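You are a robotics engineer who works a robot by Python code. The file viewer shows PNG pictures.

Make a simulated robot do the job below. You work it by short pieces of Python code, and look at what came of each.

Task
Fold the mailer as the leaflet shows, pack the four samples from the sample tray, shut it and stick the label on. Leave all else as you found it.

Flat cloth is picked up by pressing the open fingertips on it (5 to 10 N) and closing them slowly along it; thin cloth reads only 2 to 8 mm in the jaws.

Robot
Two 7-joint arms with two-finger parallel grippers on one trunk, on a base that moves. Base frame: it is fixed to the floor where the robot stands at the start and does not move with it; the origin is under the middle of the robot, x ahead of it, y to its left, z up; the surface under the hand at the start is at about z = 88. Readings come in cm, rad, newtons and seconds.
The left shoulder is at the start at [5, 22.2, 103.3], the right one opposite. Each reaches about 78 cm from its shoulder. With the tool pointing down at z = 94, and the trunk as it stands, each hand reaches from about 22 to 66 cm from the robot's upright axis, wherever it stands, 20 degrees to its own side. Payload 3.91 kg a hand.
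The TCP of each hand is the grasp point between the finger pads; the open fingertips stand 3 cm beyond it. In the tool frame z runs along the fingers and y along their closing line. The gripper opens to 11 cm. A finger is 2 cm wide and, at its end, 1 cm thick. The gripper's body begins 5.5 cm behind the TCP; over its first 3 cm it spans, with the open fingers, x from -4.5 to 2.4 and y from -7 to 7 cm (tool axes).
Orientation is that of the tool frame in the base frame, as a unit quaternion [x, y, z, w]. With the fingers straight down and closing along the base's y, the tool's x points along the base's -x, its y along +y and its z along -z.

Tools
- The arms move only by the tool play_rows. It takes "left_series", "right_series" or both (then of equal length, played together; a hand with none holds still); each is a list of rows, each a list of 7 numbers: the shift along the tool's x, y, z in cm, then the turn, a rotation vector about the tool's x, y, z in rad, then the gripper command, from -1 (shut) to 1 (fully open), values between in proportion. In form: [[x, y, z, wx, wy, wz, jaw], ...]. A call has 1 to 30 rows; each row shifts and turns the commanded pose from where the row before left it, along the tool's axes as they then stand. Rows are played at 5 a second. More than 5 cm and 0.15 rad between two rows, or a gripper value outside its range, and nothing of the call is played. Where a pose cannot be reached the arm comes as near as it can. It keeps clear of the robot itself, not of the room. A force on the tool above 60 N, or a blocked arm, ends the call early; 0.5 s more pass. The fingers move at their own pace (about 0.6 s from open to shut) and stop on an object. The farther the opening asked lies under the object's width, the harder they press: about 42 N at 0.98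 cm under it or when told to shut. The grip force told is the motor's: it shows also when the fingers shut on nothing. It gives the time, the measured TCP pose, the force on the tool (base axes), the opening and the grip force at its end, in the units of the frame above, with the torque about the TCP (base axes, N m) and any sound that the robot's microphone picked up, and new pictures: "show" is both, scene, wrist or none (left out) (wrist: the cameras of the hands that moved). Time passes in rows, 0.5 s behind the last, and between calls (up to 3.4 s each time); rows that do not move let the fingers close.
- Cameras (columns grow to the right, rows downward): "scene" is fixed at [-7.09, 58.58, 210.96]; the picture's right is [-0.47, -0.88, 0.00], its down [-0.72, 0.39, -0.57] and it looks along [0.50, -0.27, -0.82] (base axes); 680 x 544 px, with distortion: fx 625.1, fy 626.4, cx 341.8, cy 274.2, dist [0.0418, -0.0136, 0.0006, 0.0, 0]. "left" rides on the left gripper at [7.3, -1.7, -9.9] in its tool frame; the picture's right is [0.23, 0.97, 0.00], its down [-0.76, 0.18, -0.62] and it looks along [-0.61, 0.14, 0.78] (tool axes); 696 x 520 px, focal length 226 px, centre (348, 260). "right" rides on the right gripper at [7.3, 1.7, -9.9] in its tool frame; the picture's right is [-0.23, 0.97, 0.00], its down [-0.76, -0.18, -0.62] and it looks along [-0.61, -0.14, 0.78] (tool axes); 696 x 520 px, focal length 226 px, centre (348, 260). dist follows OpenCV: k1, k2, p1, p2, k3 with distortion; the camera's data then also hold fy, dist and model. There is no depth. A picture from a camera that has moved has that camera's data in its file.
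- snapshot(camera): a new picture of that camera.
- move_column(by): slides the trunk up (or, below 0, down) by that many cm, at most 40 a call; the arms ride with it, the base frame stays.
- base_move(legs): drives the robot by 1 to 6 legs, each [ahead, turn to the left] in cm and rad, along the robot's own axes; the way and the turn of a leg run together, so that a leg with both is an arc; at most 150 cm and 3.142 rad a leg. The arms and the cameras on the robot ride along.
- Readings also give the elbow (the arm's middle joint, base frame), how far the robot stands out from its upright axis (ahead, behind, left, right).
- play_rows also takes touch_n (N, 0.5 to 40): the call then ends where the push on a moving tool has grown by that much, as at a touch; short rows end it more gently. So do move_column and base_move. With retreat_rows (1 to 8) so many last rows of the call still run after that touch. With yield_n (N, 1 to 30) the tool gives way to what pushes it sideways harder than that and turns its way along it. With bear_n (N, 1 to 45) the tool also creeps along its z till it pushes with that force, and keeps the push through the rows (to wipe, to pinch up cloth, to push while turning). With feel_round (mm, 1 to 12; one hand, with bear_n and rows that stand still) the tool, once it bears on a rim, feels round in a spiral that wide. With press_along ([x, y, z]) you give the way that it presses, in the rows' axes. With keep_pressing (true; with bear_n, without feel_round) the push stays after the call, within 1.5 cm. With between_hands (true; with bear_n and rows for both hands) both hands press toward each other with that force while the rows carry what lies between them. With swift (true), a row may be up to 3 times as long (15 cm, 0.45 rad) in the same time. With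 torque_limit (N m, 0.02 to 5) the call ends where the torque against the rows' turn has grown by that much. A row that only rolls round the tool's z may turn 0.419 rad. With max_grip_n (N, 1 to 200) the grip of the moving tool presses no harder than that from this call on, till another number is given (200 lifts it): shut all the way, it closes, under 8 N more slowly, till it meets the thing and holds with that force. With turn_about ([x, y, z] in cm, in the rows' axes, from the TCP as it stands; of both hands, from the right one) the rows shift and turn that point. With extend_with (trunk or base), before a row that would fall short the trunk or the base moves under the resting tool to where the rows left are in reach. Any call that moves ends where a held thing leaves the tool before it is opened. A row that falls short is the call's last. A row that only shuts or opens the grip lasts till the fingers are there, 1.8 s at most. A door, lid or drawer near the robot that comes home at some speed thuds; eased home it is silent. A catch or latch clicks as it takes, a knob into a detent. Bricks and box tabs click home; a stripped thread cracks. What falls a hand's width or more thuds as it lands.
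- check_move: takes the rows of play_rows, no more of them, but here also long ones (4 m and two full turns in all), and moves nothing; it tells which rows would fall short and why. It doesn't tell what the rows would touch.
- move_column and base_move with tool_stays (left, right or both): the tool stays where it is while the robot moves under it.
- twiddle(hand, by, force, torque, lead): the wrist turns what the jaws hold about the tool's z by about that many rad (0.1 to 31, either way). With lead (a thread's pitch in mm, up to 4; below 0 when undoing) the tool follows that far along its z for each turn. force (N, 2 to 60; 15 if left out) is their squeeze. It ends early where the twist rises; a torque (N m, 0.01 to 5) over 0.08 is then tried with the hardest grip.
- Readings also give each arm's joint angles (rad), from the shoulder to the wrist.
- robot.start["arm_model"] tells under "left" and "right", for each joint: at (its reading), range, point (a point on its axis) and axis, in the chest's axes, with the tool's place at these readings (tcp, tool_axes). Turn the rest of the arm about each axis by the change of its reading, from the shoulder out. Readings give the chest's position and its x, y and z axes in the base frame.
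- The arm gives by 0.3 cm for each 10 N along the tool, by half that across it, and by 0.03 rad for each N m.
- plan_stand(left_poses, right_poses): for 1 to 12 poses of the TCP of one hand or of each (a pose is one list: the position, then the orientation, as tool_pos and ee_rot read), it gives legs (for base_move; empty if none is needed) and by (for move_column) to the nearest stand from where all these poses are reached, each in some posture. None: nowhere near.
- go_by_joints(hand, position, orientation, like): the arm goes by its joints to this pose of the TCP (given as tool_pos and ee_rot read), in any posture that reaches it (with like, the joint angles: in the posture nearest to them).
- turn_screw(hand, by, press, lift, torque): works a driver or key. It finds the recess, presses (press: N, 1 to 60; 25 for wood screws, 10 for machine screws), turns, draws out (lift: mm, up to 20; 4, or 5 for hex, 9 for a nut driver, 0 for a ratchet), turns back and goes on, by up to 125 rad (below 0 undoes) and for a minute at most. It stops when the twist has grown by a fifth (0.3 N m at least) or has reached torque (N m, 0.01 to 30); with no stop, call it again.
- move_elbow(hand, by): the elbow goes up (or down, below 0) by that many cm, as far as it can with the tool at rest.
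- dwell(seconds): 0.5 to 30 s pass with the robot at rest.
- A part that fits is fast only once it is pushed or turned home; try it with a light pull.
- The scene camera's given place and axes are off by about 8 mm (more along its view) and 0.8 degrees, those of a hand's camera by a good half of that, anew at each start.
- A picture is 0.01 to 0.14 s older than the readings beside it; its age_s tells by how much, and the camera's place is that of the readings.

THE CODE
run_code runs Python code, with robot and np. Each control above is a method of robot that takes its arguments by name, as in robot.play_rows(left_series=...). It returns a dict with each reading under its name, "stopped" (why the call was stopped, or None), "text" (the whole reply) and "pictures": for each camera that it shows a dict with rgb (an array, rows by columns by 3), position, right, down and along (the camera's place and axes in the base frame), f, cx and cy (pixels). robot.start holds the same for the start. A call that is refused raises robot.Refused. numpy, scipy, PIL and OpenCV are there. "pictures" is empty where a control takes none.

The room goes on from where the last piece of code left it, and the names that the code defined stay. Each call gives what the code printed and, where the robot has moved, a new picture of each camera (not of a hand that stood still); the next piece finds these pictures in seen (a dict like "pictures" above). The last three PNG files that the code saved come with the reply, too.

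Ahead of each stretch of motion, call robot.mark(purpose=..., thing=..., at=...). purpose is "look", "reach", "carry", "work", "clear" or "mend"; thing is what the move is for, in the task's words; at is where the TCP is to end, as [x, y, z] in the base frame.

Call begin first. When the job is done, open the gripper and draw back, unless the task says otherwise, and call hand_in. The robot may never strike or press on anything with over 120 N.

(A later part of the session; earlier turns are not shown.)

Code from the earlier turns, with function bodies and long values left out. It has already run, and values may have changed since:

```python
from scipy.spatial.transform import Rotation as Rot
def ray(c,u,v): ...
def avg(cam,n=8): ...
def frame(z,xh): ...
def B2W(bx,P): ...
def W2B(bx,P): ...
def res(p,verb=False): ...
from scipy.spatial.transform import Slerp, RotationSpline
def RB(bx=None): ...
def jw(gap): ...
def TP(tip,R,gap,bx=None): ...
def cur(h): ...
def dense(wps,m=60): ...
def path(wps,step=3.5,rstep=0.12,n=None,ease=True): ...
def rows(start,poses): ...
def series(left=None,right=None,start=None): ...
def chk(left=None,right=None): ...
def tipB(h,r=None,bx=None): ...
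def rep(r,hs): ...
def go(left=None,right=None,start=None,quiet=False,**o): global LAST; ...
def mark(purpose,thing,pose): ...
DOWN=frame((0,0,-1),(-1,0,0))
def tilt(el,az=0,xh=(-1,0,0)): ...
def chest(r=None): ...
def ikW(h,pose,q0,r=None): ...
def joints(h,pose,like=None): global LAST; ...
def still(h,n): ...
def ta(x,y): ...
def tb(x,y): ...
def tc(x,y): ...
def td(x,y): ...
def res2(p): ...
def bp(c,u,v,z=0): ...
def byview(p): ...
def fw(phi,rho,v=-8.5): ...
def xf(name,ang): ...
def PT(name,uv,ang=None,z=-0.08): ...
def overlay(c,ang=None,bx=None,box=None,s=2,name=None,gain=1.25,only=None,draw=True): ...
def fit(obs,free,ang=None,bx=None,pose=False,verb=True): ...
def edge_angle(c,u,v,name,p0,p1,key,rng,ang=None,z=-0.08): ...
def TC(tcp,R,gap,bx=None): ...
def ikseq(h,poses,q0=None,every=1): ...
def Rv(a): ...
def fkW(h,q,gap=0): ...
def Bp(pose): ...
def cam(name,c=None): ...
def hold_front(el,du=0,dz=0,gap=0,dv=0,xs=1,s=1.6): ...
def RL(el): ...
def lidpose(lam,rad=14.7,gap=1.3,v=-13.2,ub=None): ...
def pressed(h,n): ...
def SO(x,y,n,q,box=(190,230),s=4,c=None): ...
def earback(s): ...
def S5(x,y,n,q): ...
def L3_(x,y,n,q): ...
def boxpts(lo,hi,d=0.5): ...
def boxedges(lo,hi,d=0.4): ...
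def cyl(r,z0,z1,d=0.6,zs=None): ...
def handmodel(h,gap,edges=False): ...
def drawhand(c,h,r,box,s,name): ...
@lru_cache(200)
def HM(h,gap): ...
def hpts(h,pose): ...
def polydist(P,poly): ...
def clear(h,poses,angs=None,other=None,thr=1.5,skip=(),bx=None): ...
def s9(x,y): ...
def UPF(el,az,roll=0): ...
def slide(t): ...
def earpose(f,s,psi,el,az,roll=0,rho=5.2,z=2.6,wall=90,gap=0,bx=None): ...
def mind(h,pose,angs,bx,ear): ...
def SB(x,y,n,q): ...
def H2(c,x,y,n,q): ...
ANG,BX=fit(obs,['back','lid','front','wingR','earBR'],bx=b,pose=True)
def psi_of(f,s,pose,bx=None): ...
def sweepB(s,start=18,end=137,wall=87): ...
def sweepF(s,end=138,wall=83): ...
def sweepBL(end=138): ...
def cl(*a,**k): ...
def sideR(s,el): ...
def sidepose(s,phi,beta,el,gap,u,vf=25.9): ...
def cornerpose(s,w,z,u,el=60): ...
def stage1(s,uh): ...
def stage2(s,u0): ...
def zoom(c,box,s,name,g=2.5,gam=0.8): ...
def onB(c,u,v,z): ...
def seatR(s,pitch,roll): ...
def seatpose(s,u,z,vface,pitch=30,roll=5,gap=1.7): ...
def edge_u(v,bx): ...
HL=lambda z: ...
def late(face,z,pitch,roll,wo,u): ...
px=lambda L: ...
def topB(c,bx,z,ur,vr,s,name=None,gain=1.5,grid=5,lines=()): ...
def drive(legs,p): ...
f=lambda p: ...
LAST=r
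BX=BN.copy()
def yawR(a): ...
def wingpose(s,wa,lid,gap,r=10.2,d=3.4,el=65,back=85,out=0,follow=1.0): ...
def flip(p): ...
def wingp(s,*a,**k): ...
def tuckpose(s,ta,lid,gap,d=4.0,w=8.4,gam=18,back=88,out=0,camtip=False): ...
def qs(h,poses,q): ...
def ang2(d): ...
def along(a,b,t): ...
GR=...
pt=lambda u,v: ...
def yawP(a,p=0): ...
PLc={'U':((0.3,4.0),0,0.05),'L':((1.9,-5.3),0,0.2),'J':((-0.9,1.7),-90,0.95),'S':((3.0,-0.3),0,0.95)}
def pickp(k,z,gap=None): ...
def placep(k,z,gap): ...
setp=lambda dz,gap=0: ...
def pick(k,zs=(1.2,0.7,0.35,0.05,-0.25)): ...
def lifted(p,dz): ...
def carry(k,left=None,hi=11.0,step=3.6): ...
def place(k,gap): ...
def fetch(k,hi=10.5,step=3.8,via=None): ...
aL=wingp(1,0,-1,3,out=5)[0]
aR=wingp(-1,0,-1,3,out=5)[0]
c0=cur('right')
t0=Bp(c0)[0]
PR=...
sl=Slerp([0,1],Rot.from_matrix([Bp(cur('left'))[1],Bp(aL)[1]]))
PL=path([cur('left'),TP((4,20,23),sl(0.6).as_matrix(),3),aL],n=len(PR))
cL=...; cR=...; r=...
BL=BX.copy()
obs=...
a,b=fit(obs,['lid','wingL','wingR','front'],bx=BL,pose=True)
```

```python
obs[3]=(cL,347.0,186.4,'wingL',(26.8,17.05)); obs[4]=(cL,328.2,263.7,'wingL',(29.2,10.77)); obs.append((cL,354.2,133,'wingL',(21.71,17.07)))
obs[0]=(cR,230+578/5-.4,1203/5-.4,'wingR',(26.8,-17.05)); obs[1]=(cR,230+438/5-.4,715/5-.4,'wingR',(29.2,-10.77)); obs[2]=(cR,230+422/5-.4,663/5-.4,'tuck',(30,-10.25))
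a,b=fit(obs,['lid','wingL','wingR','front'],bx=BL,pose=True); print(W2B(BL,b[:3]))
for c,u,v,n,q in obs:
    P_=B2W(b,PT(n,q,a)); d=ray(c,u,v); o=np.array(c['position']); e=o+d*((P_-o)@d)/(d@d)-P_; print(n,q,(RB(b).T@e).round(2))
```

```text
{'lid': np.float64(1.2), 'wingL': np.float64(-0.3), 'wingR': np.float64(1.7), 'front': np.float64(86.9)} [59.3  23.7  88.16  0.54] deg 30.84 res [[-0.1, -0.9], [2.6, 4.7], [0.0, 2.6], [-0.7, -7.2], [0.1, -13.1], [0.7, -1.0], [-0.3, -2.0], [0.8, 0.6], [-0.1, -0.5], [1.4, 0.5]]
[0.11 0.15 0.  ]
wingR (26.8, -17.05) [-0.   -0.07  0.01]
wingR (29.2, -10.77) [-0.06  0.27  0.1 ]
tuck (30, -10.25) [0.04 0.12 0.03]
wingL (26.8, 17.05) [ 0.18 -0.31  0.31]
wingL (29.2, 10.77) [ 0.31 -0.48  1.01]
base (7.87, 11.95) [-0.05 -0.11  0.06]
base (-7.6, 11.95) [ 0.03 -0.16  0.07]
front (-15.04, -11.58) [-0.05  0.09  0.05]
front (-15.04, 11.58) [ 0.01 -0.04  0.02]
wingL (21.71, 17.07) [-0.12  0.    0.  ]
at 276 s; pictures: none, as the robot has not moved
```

```python
BX=b.copy(); ANG.update(lid=1.2,wingL=0,wingR=1.5,front=86.5,back=85)
def wingp(s,wa,lid,gap,r=10.1,d=3.7,el=75,back=85,out=0):
    S='L' if s>0 else 'R'; a=dict(ANG,back=back,lid=lid,wingL=wa,wingR=wa)
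    p=PT('wing'+S,(15.08+r,s*(10.77+d)),a); er=PT('wing'+S,(16.08+r,s*(10.77+d)),a)-p; ed=PT('wing'+S,(15.08+r,s*(11.77+d)),a)-p
    e=np.radians(el); z=-er*np.sin(e)-ed*np.cos(e); x=ed*np.sin(e)-er*np.cos(e)
    return TP(p-out*z,frame(z,x*s),gap),a
FOLD=[(w,1.2+w/96*2,85+w/96) for w in (0,16,32,48,64,80,96)]+[(96,l,bk) for l,bk in((12,87),(23,88),(34,88),(45,88))]
for s,h in((1,'left'),(-1,'right')):
    seq=[wingp(s,w,l,0,back=bk) for w,l,bk in FOLD]
    ikseq(h,[p for p,a in seq],None,2)
    clear(h,[p for p,a in seq],[a for p,a in seq],other=[wingp(-s,w,l,0,back=bk)[0] for w,l,bk in FOLD])
PL=path([cur('left'),wingp(1,0,1.2,3,out=2.8,el=72)[0],wingp(1,0,1.2,2.4)[0]],step=1.3); PR=path([cur('right'),wingp(-1,1.5,1.2,3,out=2.8,el=72)[0],wingp(-1,1.5,1.2,2.4)[0]],n=len(PL))
print(cl('left',PL,other=PR,thr=1),cl('right',PR,other=PL,thr=1)); r=chk(left=PL,right=PR)
if 'every row' in r['text']:
    r=go(left=PL,right=PR,touch_n=4)
    cL=cam('left',avg('left',4)); cR=cam('right',avg('right',4))
    overlay(cL,box=(200,60,500,340),s=3,name='l.png',gain=1.4,only=['lid','tuck','wing']); overlay(cR,box=(200,60,500,340),s=3,name='r.png',gain=1.4,only=['lid','tuck','wing'])
```

```text
0 [ 1.64  0.4  -1.46  0.89  1.79 -1.64 -1.04] err 0.0 0.00 mg 0.36 elbowB [-16.  32.  34.] wristB [10. 20. 38.] d 54.6
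2 [ 1.65  0.56 -1.49  1.29  1.7  -1.49 -0.27] err 0.0 0.00 mg 0.51 elbowB [-18.  36.  35.] wristB [ 5. 19. 39.] d 49.2
4 [ 1.7   0.57 -1.55  1.49  1.58 -1.46  0.48] err 0.0 0.00 mg 0.55 elbowB [-18.  37.  36.] wristB [ 1. 15. 39.] d 45.7
6 [ 1.77  0.47 -1.65  1.51  1.52 -1.5   1.16] err 0.0 0.00 mg 0.51 elbowB [-17.  34.  38.] wristB [-1. 10. 39.] d 45.4
8 [ 1.66  0.62 -1.65  2.03  1.   -1.46  1.58] err 0.0 0.00 mg 0.48 elbowB [-18.  38.  35.] wristB [-12.  10.  33.] d 34.2
10 [ 1.    0.63 -1.35  2.28  0.12 -1.69  1.51] err 0.0 0.00 mg 0.23 elbowB [-22.  38.  19.] wristB [-20.  10.  24.] d 28.1
left clearance (cm,row): {'finger-wingL': (-0.1, 10), 'body-tuck': (1.1, 6)}
0 [ 1.72  0.37 -1.65  0.85 -1.19  1.58 -1.09] err 0.0 0.00 mg 0.43 elbowB [-16. -31.  36.] wristB [ 10. -20.  38.] d 55.0
2 [ 1.73  0.55 -1.63  1.27 -1.34  1.43 -0.3 ] err 0.0 0.00 mg 0.58 elbowB [-18. -36.  37.] wristB [  5. -19.  39.] d 49.6
4 [ 1.77  0.56 -1.66  1.48 -1.49  1.39  0.46] err 0.0 0.00 mg 0.62 elbowB [-18. -36.  37.] wristB [  1. -15.  39.] d 46.0
6 [ 1.83  0.45 -1.73  1.5  -1.56  1.44  1.14] err 0.0 0.00 mg 0.57 elbowB [-17. -33.  39.] wristB [ -1. -10.  39.] d 45.7
8 [ 1.77  0.6  -1.77  2.02 -2.09  1.37  1.61] err 0.0 0.00 mg 0.49 elbowB [-19. -37.  37.] wristB [-12. -10.  33.] d 34.5
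10 [ 1.64  0.58 -1.98  2.27 -2.77  1.54  2.01] err 0.0 0.00 mg 0.09 elbowB [-18. -37.  33.] wristB [-20. -10.  24.] d 28.2
right clearance (cm,row): {'finger-wingR': (-0.1, 10)}
{} {}
6 rows: every row is in reach
t 279.0 stopped: None
  left tipB [ 9.01 14.61 17.37] z [-0.06 -0.26 -0.96] x [-0.02  0.97 -0.26] F_B [ 0.13  1.2  -0.6 ] gap 2.52 g 0.0 q [ 1.62  0.39 -1.4   0.88  1.75 -1.67 -1.03]
  right tipB [  9.04 -14.72  17.38] z [-0.06  0.26 -0.96] x [0.04 0.97 0.25] F_B [ 0.36 -0.57  0.2 ] gap 2.39 g 0.0 q [ 1.6   0.37 -1.34  0.85 -1.45  1.7  -1.03]
  extra {"left joints allow a turn about the tool's z of": [1.92, -4.014], "right joints allow a turn about the tool's z of": [4.014, -1.92], 'stops so far': '2, the hardest at 104 N'}
at 279 s; pictures: scene, right, left, l.png, r.png
```

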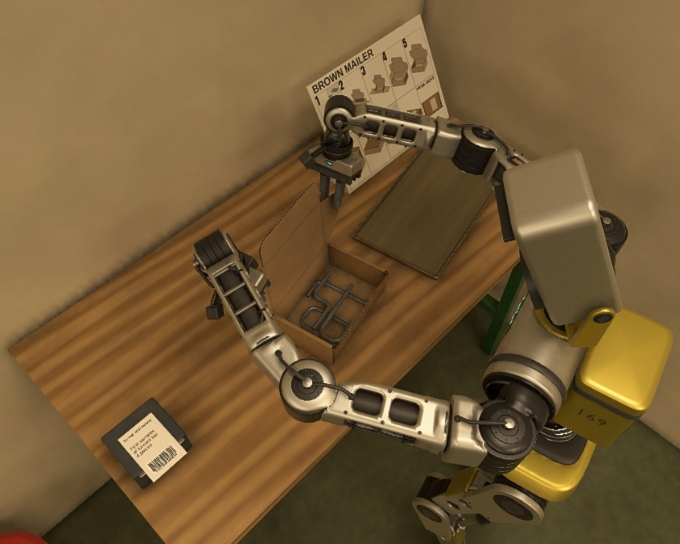

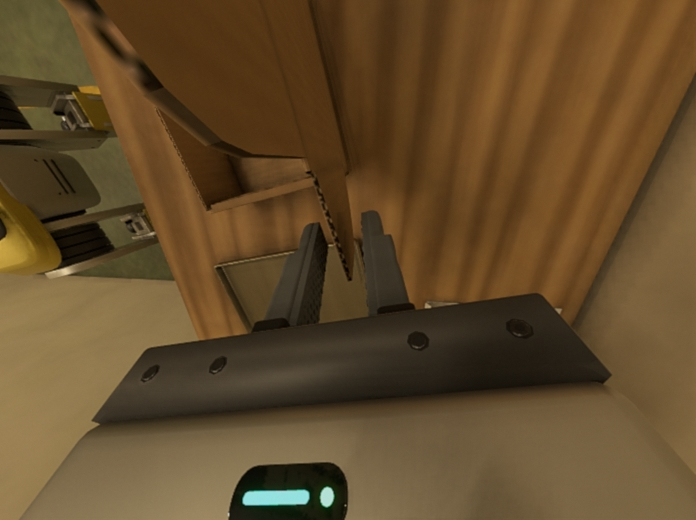

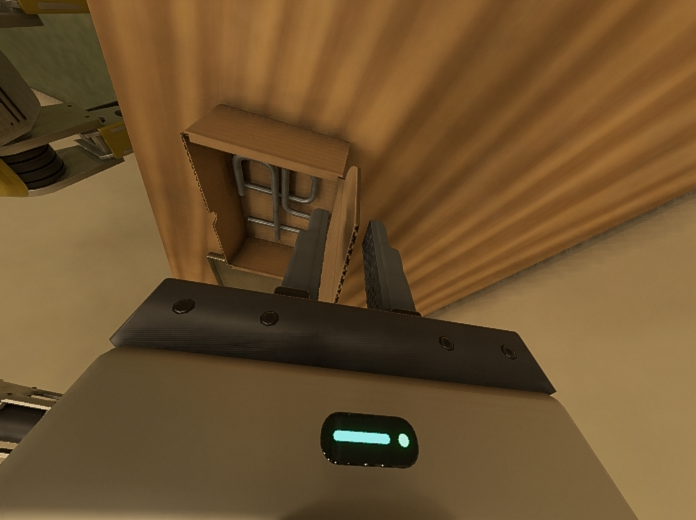

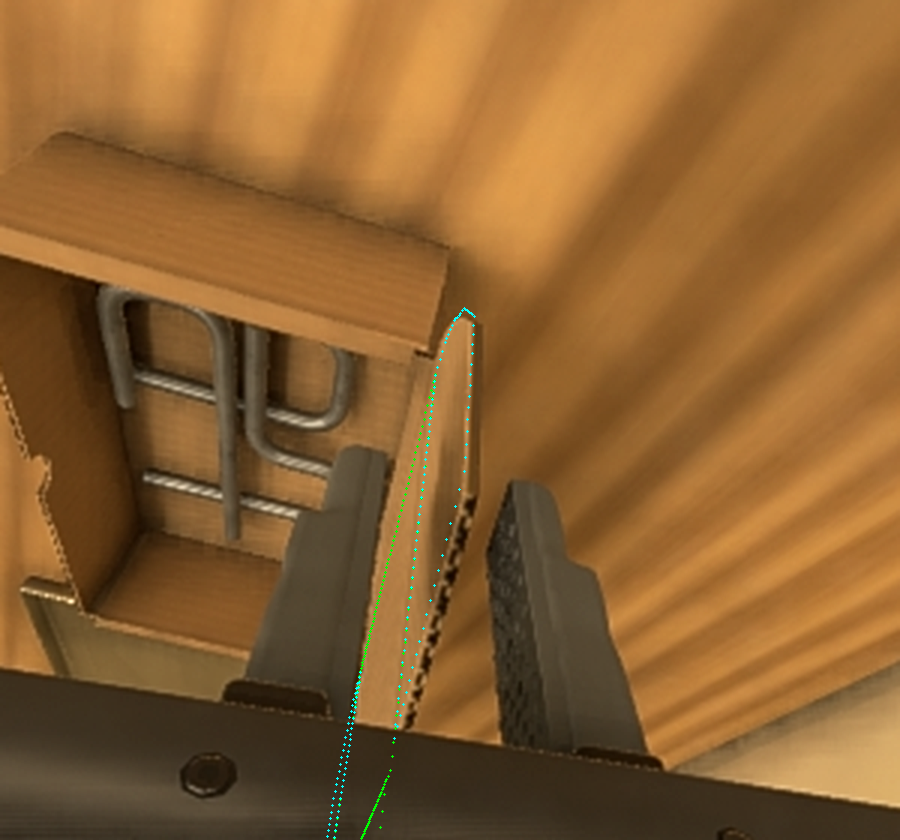

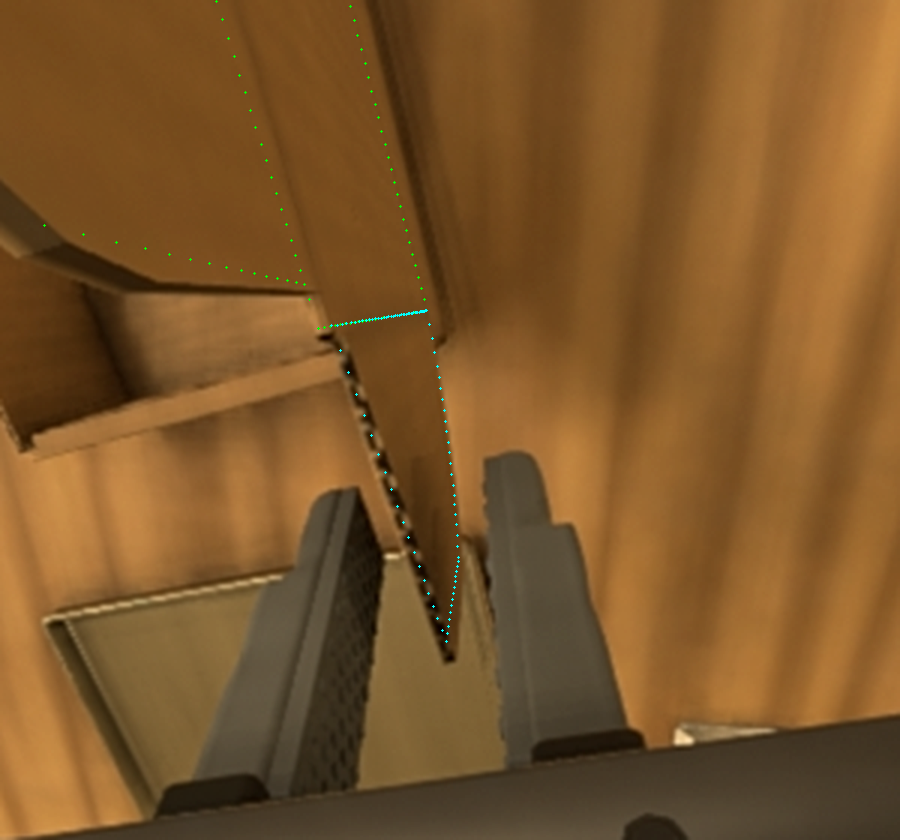

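```python
cl_=lambda h:(cur(h)[0],cur(h)[1],-1.0)
r=go(left=[cl_('left')]*2,right=[cl_('right')]*2,max_grip_n=24)
def rigid(panel,a0,a1,pose):
    R0,t0=xf(panel,a0); R1,t1=xf(panel,a1); Rr=R1@R0.T
    p=W2B(BX,pose[0]); return (B2W(BX,Rr@(p-t0)+t1),RB()@Rr@RB().T@pose[1],pose[2])
A0=dict(ANG); G0={h:cur(h) for h in('left','right')}
def wa_(w,l,bk): return dict(ANG,wingL=w,wingR=w,lid=l,back=bk)
if all(0.15<r[h+'_finger_gap']<0.4 for h in G0):
    F1=[wa_(w,l,bk) for w,l,bk in FOLD[1:7]]
    PL=path([G0['left']]+[rigid('wingL',A0,a,G0['left']) for a in F1],rstep=0.1); PR=path([G0['right']]+[rigid('wingR',A0,a,G0['right']) for a in F1],n=len(PL))
    r=chk(left=PL,right=PR)
    if 'every row' in r['text']:
        mark('work',"lid's wings",PR[-1])
        r=go(left=PL,right=PR,touch_n=15)
        cL=cam('left',avg('left',4)); cR=cam('right',avg('right',4)); cs=cam('scene',avg('scene',4))
        overlay(cL,F1[-1],name='l.png',gain=1.6,only=['lid','wing','out','strip','inn']); overlay(cR,F1[-1],name='r.png',gain=1.6,only=['lid','wing','out','strip','inn'])
```

```text
t 280.7 stopped: None
  left tipB [ 9.02 14.63 17.36] z [-0.07 -0.26 -0.96] x [-0.02  0.97 -0.26] F_B [ 0.98 -0.7   0.3 ] gap 0.23 g 26.4 q [ 1.62  0.39 -1.4   0.87  1.75 -1.67 -1.04]
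  right tipB [  9.01 -14.7   17.41] z [-0.06  0.26 -0.96] x [0.04 0.97 0.26] F_B [-2.06  2.4   0.5 ] gap 0.22 g 25.9 q [ 1.6   0.37 -1.34  0.84 -1.45  1.7  -1.04]
  extra {'left_mean force': [0.6, 0.01, 0.03], 'right_mean force': [-0.69, 0.01, 0.38], "left joints allow a turn about the tool's z of": [1.92, -4.014], "right joints allow a turn about the tool's z of": [4.014, -1.92], 'stops so far': '2, the hardest at 104 N'}
19 rows: every row is in reach
t 285.2 stopped: None
  left tipB [ 4.52 10.12 17.3 ] z [ 0.25  0.03 -0.97] x [-0.96 -0.1  -0.25] F_B [0.05 0.67 0.5 ] gap 0.23 g 26.3 q [ 1.7   0.46 -1.53  1.51  1.44 -1.57  1.16]
  right tipB [  4.75 -10.5   17.52] z [ 0.25 -0.03 -0.97] x [ 0.96 -0.11  0.25] F_B [ 0.04 -2.47  0.2 ] gap 0.22 g 25.8 q [ 1.63  0.45 -1.45  1.5  -1.76  1.62  1.13]
  extra {"left joints allow a turn about the tool's z of": [4.014, -1.745], "right joints allow a turn about the tool's z of": [1.92, -4.014], 'stops so far': '2, the hardest at 104 N'}
at 285 s; pictures: scene, right, left, l.png, r.png
```

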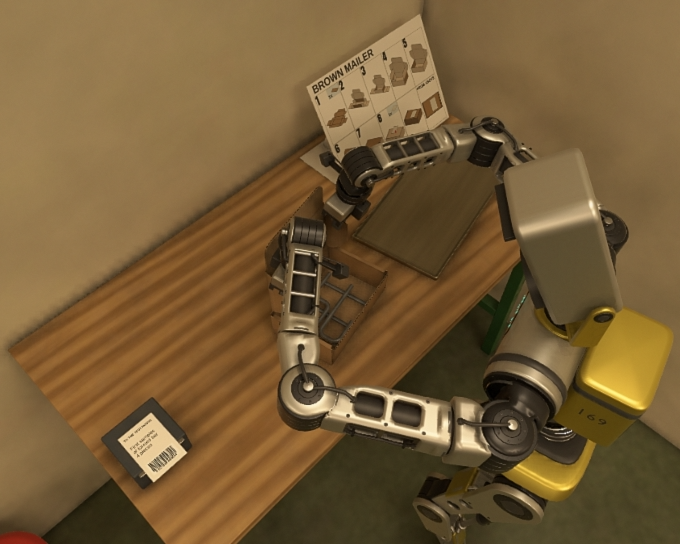

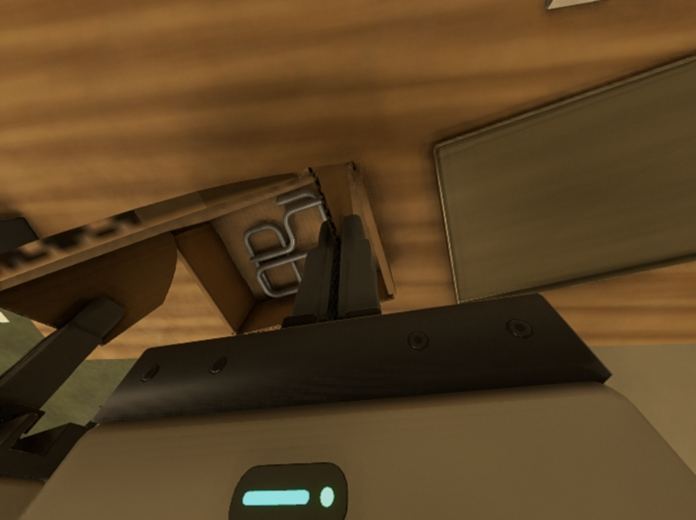

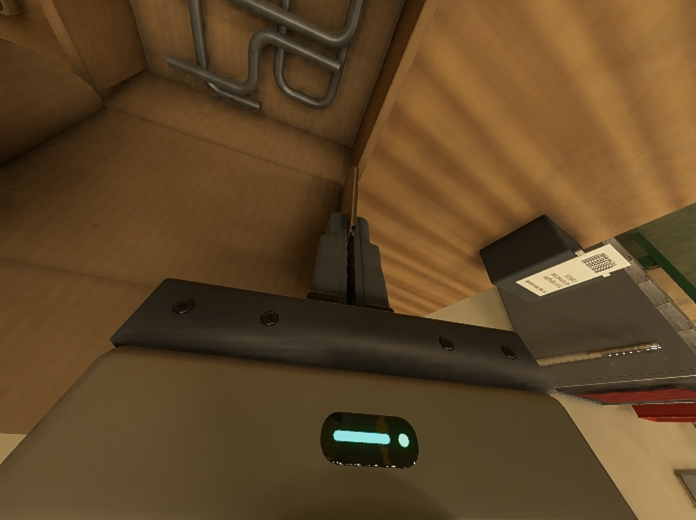

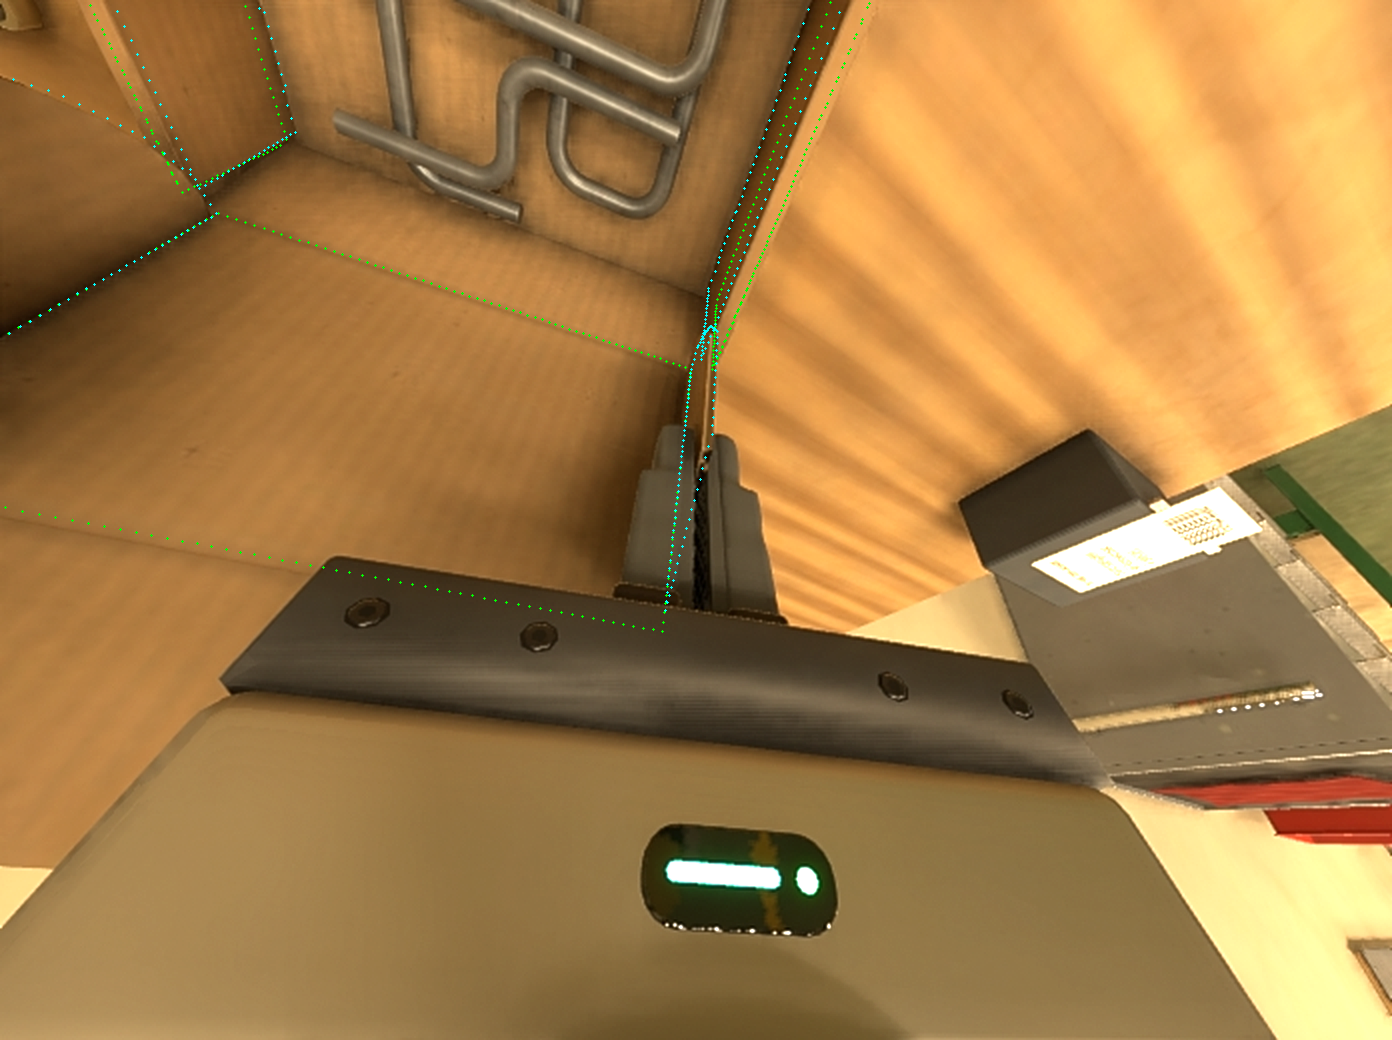

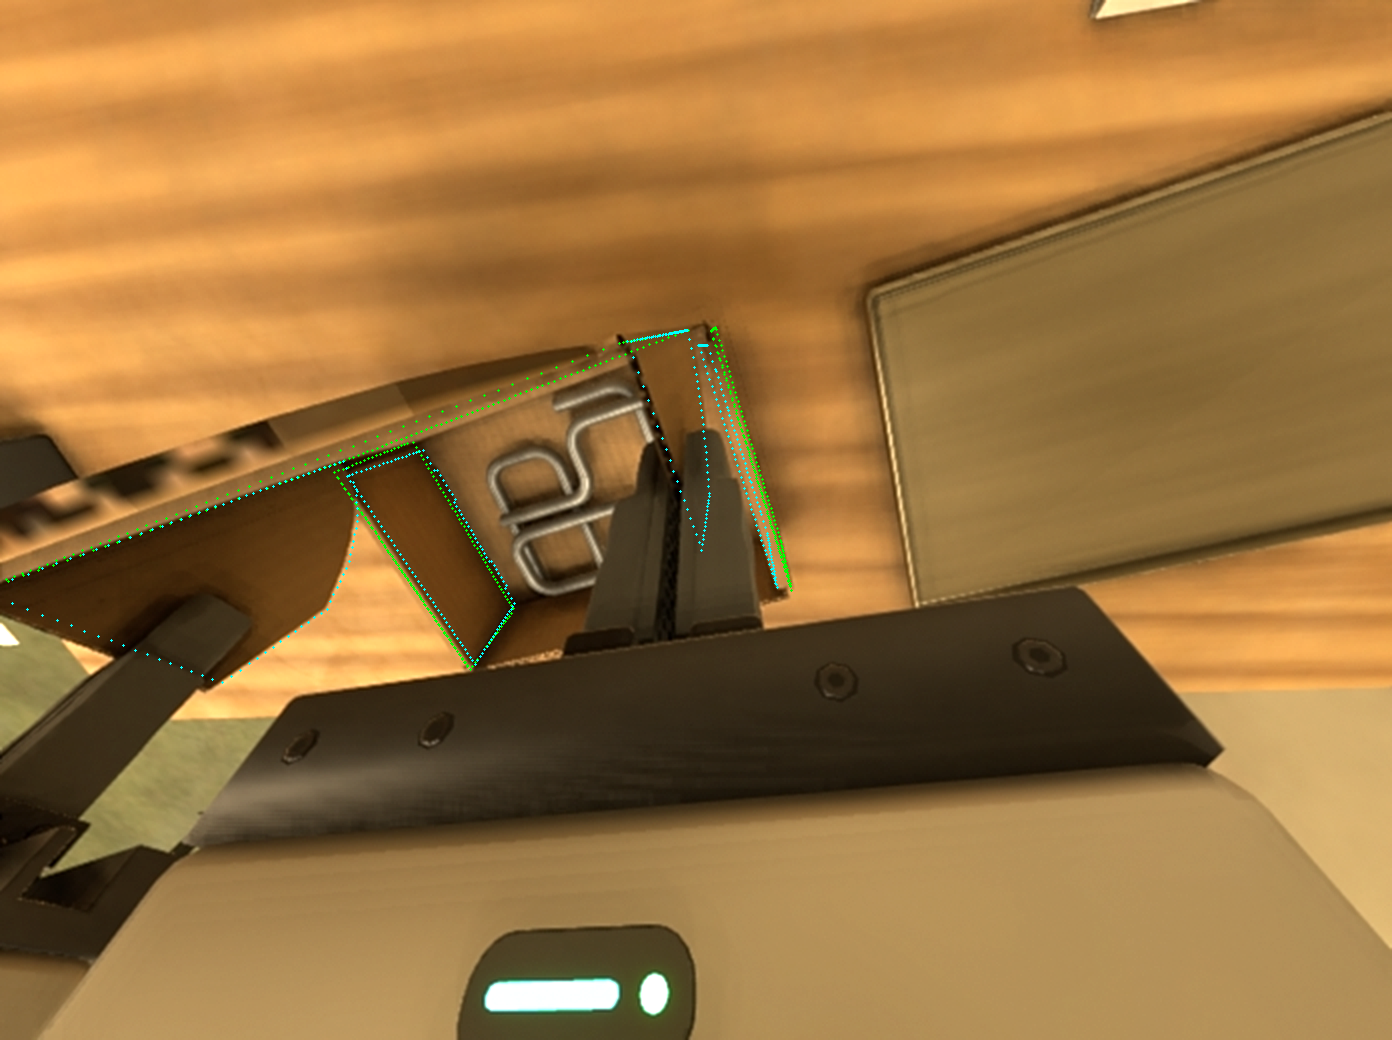

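```python
st={'left':PL[-1],'right':PR[-1]}
F2=[wa_(w,l,bk) for w,l,bk in ((96,10,86.5),(96,18,87),(96,27,87.5),(96,36,88),(95,45,88))]
PL=path([st['left']]+[rigid('wingL',A0,a,G0['left']) for a in F2],rstep=0.09); PR=path([st['right']]+[rigid('wingR',A0,a,G0['right']) for a in F2],n=len(PL))
r=robot.check_move(**series(PL,PR,st)); print(len(PL),r['text'][:300])
if 'every row' in r['text']:
    mark('work',"mailer's lid",PR[-1])
    r=go(left=PL,right=PR,start=st,touch_n=10)
    cL=cam('left',avg('left',4)); cR=cam('right',avg('right',4)); cs=cam('scene',avg('scene',4))
    overlay(cL,F2[-1],name='l.png',gain=1.8,only=['lid','wing','front','tuck']); overlay(cR,F2[-1],name='r.png',gain=1.6,only=['lid','wing','out','tuck'])
    overlay(cs,F2[-1],box=(240,190,440,400),s=5,name='s.png',gain=1.6,only=['lid','tuck','wing','front','out'])
```

```text
11 every row is in reach
t 290.1 stopped: None
  left tipB [-1.78 10.33 11.88] z [ 0.85  0.02 -0.53] x [-0.52 -0.08 -0.85] F_B [0.07 1.48 0.  ] gap 0.23 g 26.1 q [ 1.49  0.61 -1.88  2.27  0.29 -1.59  1.92]
  right tipB [ -1.62 -10.57  12.26] z [ 0.85 -0.02 -0.52] x [ 0.52 -0.09  0.85] F_B [-0.65 -0.89  4.1 ] gap 0.22 g 26.3 q [ 1.42  0.64 -1.8   2.27 -2.88  1.59  1.84]
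  extra {"left joints allow a turn about the tool's z of": [5.585, -2.443], "right joints allow a turn about the tool's z of": [1.222, -5.585], 'stops so far': '2, the hardest at 104 N'}
at 290 s; pictures: scene, right, left, l.png, r.png, s.png
```

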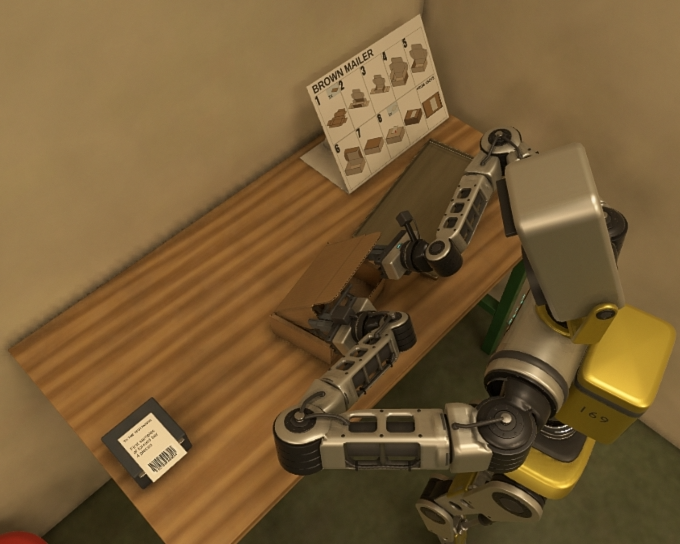

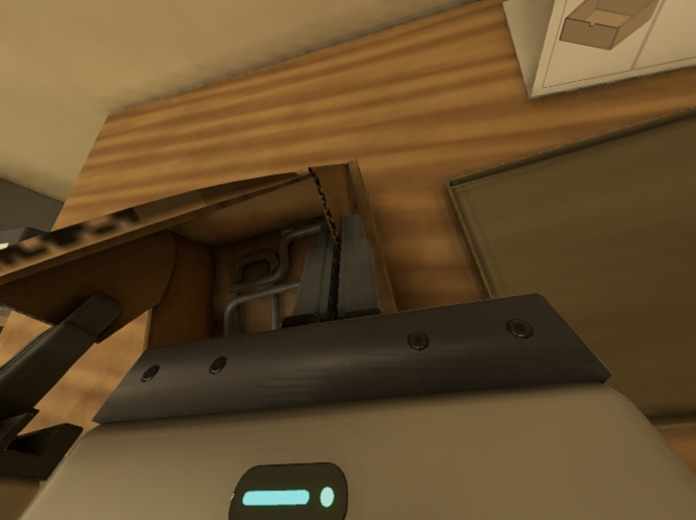

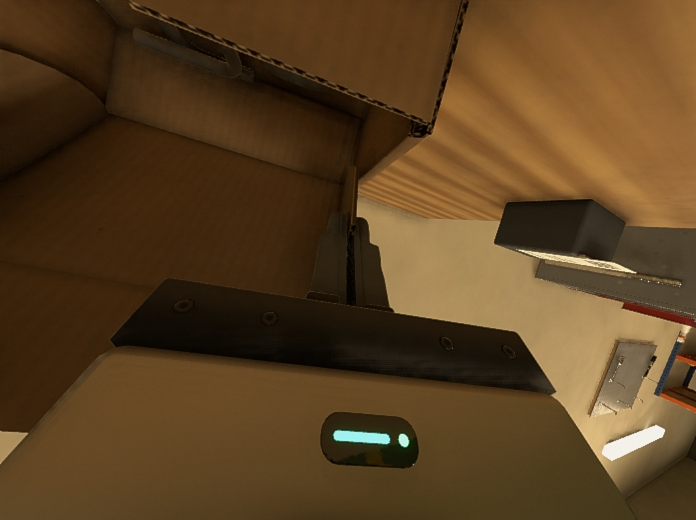

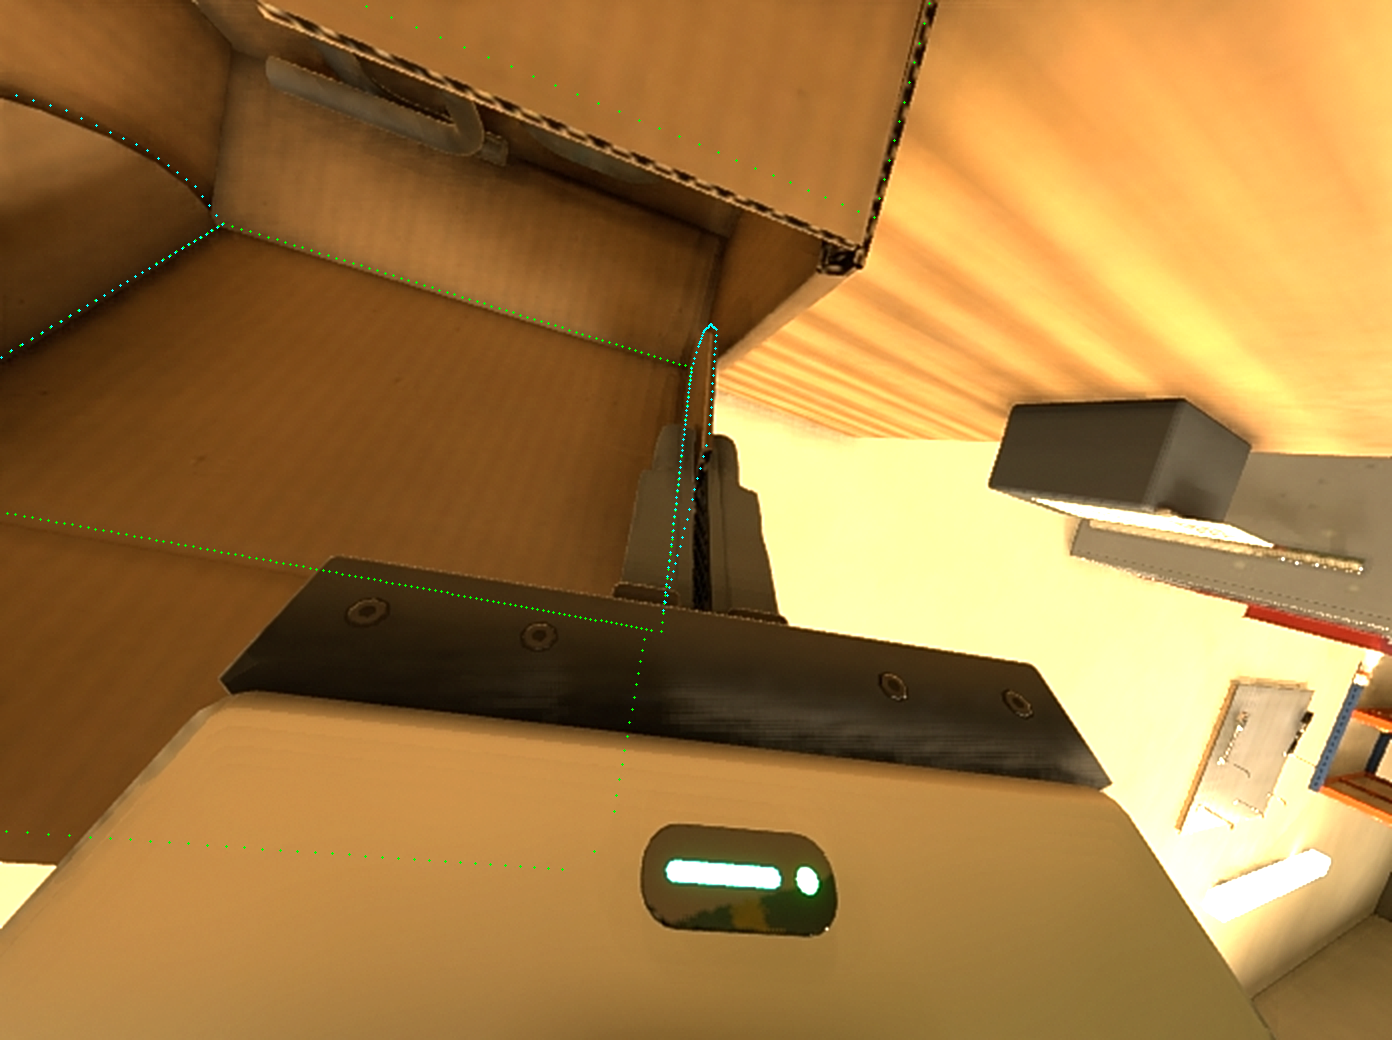

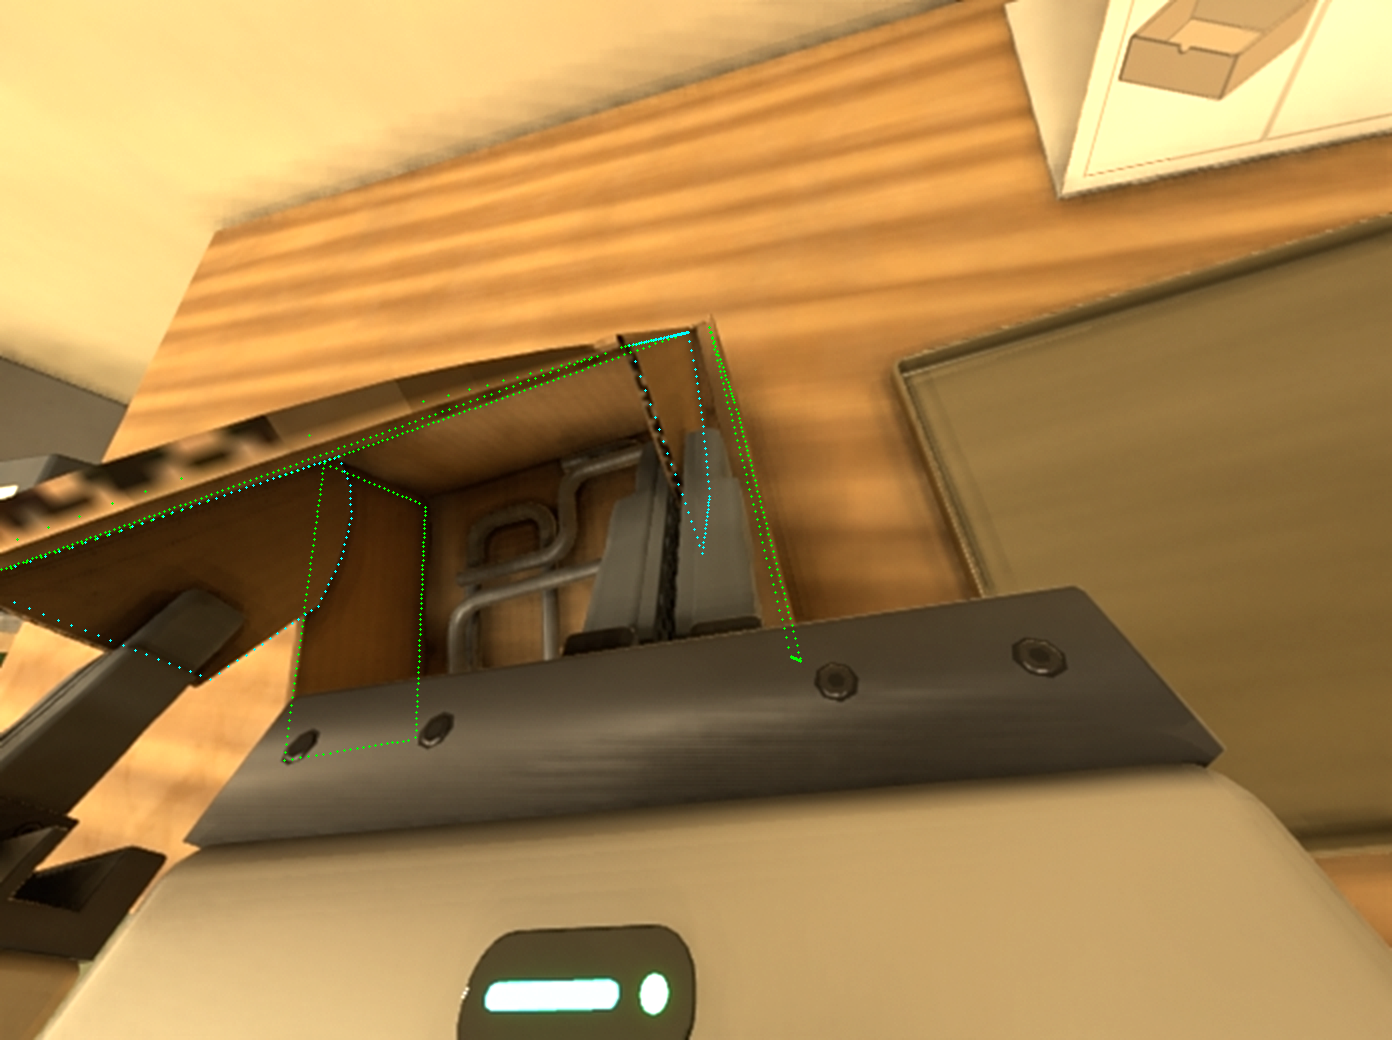

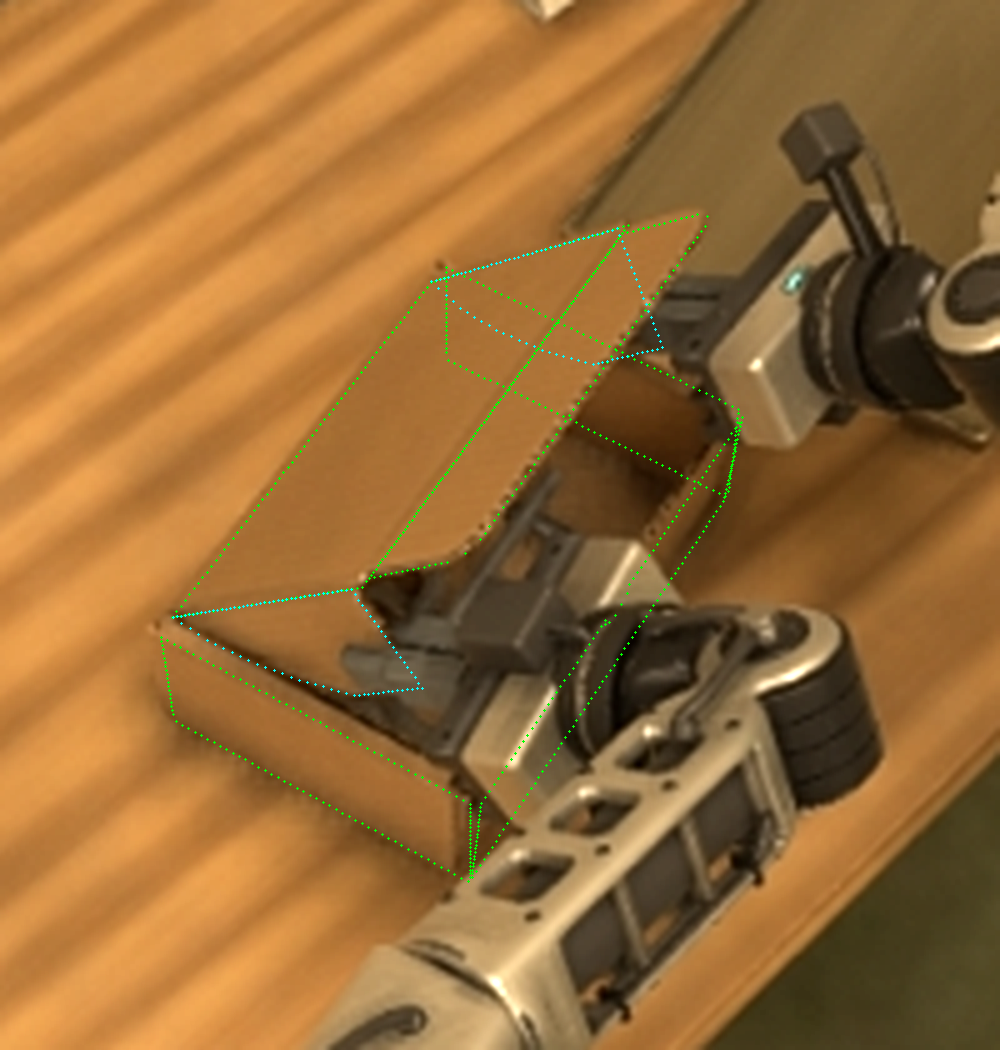

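```python
ANG.update(wingL=92,wingR=92,lid=45,back=88,front=87)
def tuckpose(ta,lid,gap,d=4.0,w=8.4,gam=10,back=88,out=0):
    a=dict(ANG,back=back,lid=lid,tuck=ta,wingL=90,wingR=90)
    p=PT('tuck',(30+d,-w),a); et=PT('tuck',(31+d,-w),a)-p; g=np.radians(gam)
    z=np.array([0,1,0])*np.cos(g)+et*np.sin(g)
    return TP(p-out*z,frame(z,-et),gap),a
c0=cur('right'); t0,R0=Bp(c0); e=tuckpose(0,45,3,out=4.2)[0]; t1,R1=Bp(e); print(t1,R1[:,2],np.degrees(Rot.from_matrix(R0.T@R1).magnitude()))
q0=np.array(LAST['right_joint angles']); qe=ikW('right',e,np.array([0.91,.81,-1.08,1.26,-0.15,1.45,0.67]))[0]; print(qe)
for f in np.linspace(0,1,6):
    p=fkW('right',q0+(qe-q0)*f); t,R=Bp(p); print(round(f,1),t.round(1),R[:,2].round(2),R[:,0].round(2))
sl=Slerp([0,1],Rot.from_matrix([R0,R1]))
for f in np.linspace(0,1,6): R=sl(f).as_matrix(); print(R[:,2].round(2),R[:,0].round(2))
```

```text
[ -4.37 -12.54  20.52] [-0.12  0.98  0.13] 133.54921717948667
[ 0.9   0.91 -1.07  1.43 -0.21  1.28  0.66]
0.0 [ -1.7 -10.6  12.2] [ 0.85 -0.02 -0.53] [ 0.52 -0.09  0.85]
0.2 [ -5.2 -14.3   3.7] [ 0.45 -0.12 -0.89] [ 0.88 -0.11  0.46]
0.4 [-11.3 -13.9   0.4] [-0.05  0.06 -1.  ] [ 0.98 -0.19 -0.06]
0.6 [-14.7 -10.6   3.3] [-0.4   0.44 -0.81] [ 0.85 -0.15 -0.5 ]
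0.8 [-12.2  -8.5  11.1] [-0.42  0.83 -0.38] [ 0.7   0.02 -0.72]
1.0 [ -4.4 -12.5  20.5] [-0.12  0.98  0.13] [ 0.67  0.17 -0.72]
[ 0.85 -0.02 -0.52] [ 0.52 -0.09  0.85]
[ 0.66  0.26 -0.7 ] [ 0.75 -0.29  0.59]
[ 0.42  0.56 -0.71] [ 0.9  -0.37  0.23]
[ 0.17  0.82 -0.55] [ 0.94 -0.31 -0.17]
[-0.02  0.97 -0.25] [ 0.85 -0.11 -0.51]
[-0.12  0.98  0.13] [ 0.67  0.17 -0.72]
at 290 s; pictures: none, as the robot has not moved
```

```python
Rf=lambda f: sl(f).as_matrix()
W=[TP(t0,R0,1.6),TP(t0-3.6*R0[:,2],R0,2),TP((-7.5,-14,16),Rf(0.22),2.5),TP((-7,-16,19),Rf(0.6),3),TP((-5,-14.6,20.3),Rf(0.92),3),e]
P=[W[0]]+path(W,step=2.5,rstep=0.135); print(len(P))
o=cl('right',P,thr=1.2); print(o); ikseq('right',P,None,5); r=chk(right=P)
if 'every row' in r['text'] and all(v[1]<=3 for v in o.values() if v[0]<0.6):
    mark('reach',"lid's tuck flap",tuckpose(0,45,0)[0])
    r=go(right=P); rep(r,['left'])
    cL=cam('left',avg('left',4)); cR=cam('right',avg('right',4)); cs=cam('scene',avg('scene',4))
    overlay(cL,name='l.png',gain=1.8,only=['lid','wing','front','tuck']); overlay(cR,name='r.png',gain=1.6,only=['lid','wing','out','tuck','front','back'])
```

```text
22
{('finger', 'wingR'): (0.4, 1)}
0 [ 1.61  0.59 -1.99  2.27 -2.81  1.53  2.  ] err 0.0 0.00 mg 0.06 elbowB [-19. -37.  33.] wristB [-20. -10.  24.] d 28.4
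5 [ 1.31  0.99 -1.44  2.5  -2.51  1.36  1.73] err 0.0 0.00 mg 0.02 elbowB [-27. -46.  29.] wristB [-23. -17.  30.] d 22.4
10 [ 1.14  1.28 -1.09  2.24 -1.54  0.9   1.21] err 0.0 0.00 mg 0.27 elbowB [-35. -50.  30.] wristB [-16. -29.  33.] d 29.1
15 [ 0.97  1.19 -1.    1.8  -0.72  1.05  0.73] err 0.0 0.00 mg 0.71 elbowB [-33. -49.  27.] wristB [ -8. -36.  28.] d 39.4
20 [ 0.89  0.93 -1.04  1.45 -0.27  1.28  0.67] err 0.0 0.00 mg 0.73 elbowB [-29. -45.  22.] wristB [ -2. -35.  19.] d 46.5
21 [ 0.88  0.9  -1.04  1.43 -0.24  1.28  0.67] err 0.0 0.00 mg 0.73 elbowB [-29. -44.  21.] wristB [ -2. -34.  18.] d 46.9
22 rows: every row is in reach
t 295.2 stopped: None
  right tipB [ -4.25 -12.31  20.4 ] z [-0.12  0.98  0.13] x [ 0.67  0.18 -0.72] F_B [-0.22  0.02  1.  ] gap 3.03 g 0.0 q [ 1.09  0.94 -1.39  1.42 -0.03  1.26  0.52]
  extra {"right joints allow a turn about the tool's z of": [2.967, -4.189], 'stops so far': '2, the hardest at 104 N'}
t 295.2 stopped: None
  left tipB [-1.73 10.28 12.04] z [ 0.85  0.02 -0.53] x [-0.53 -0.08 -0.85] F_B [0.65 0.89 0.1 ] gap 0.23 g 26.0 q [ 1.49  0.61 -1.89  2.27  0.29 -1.59  1.92]
  extra {"right joints allow a turn about the tool's z of": [2.967, -4.189], 'stops so far': '2, the hardest at 104 N'}
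at 295 s; pictures: scene, right, l.png, r.png
```

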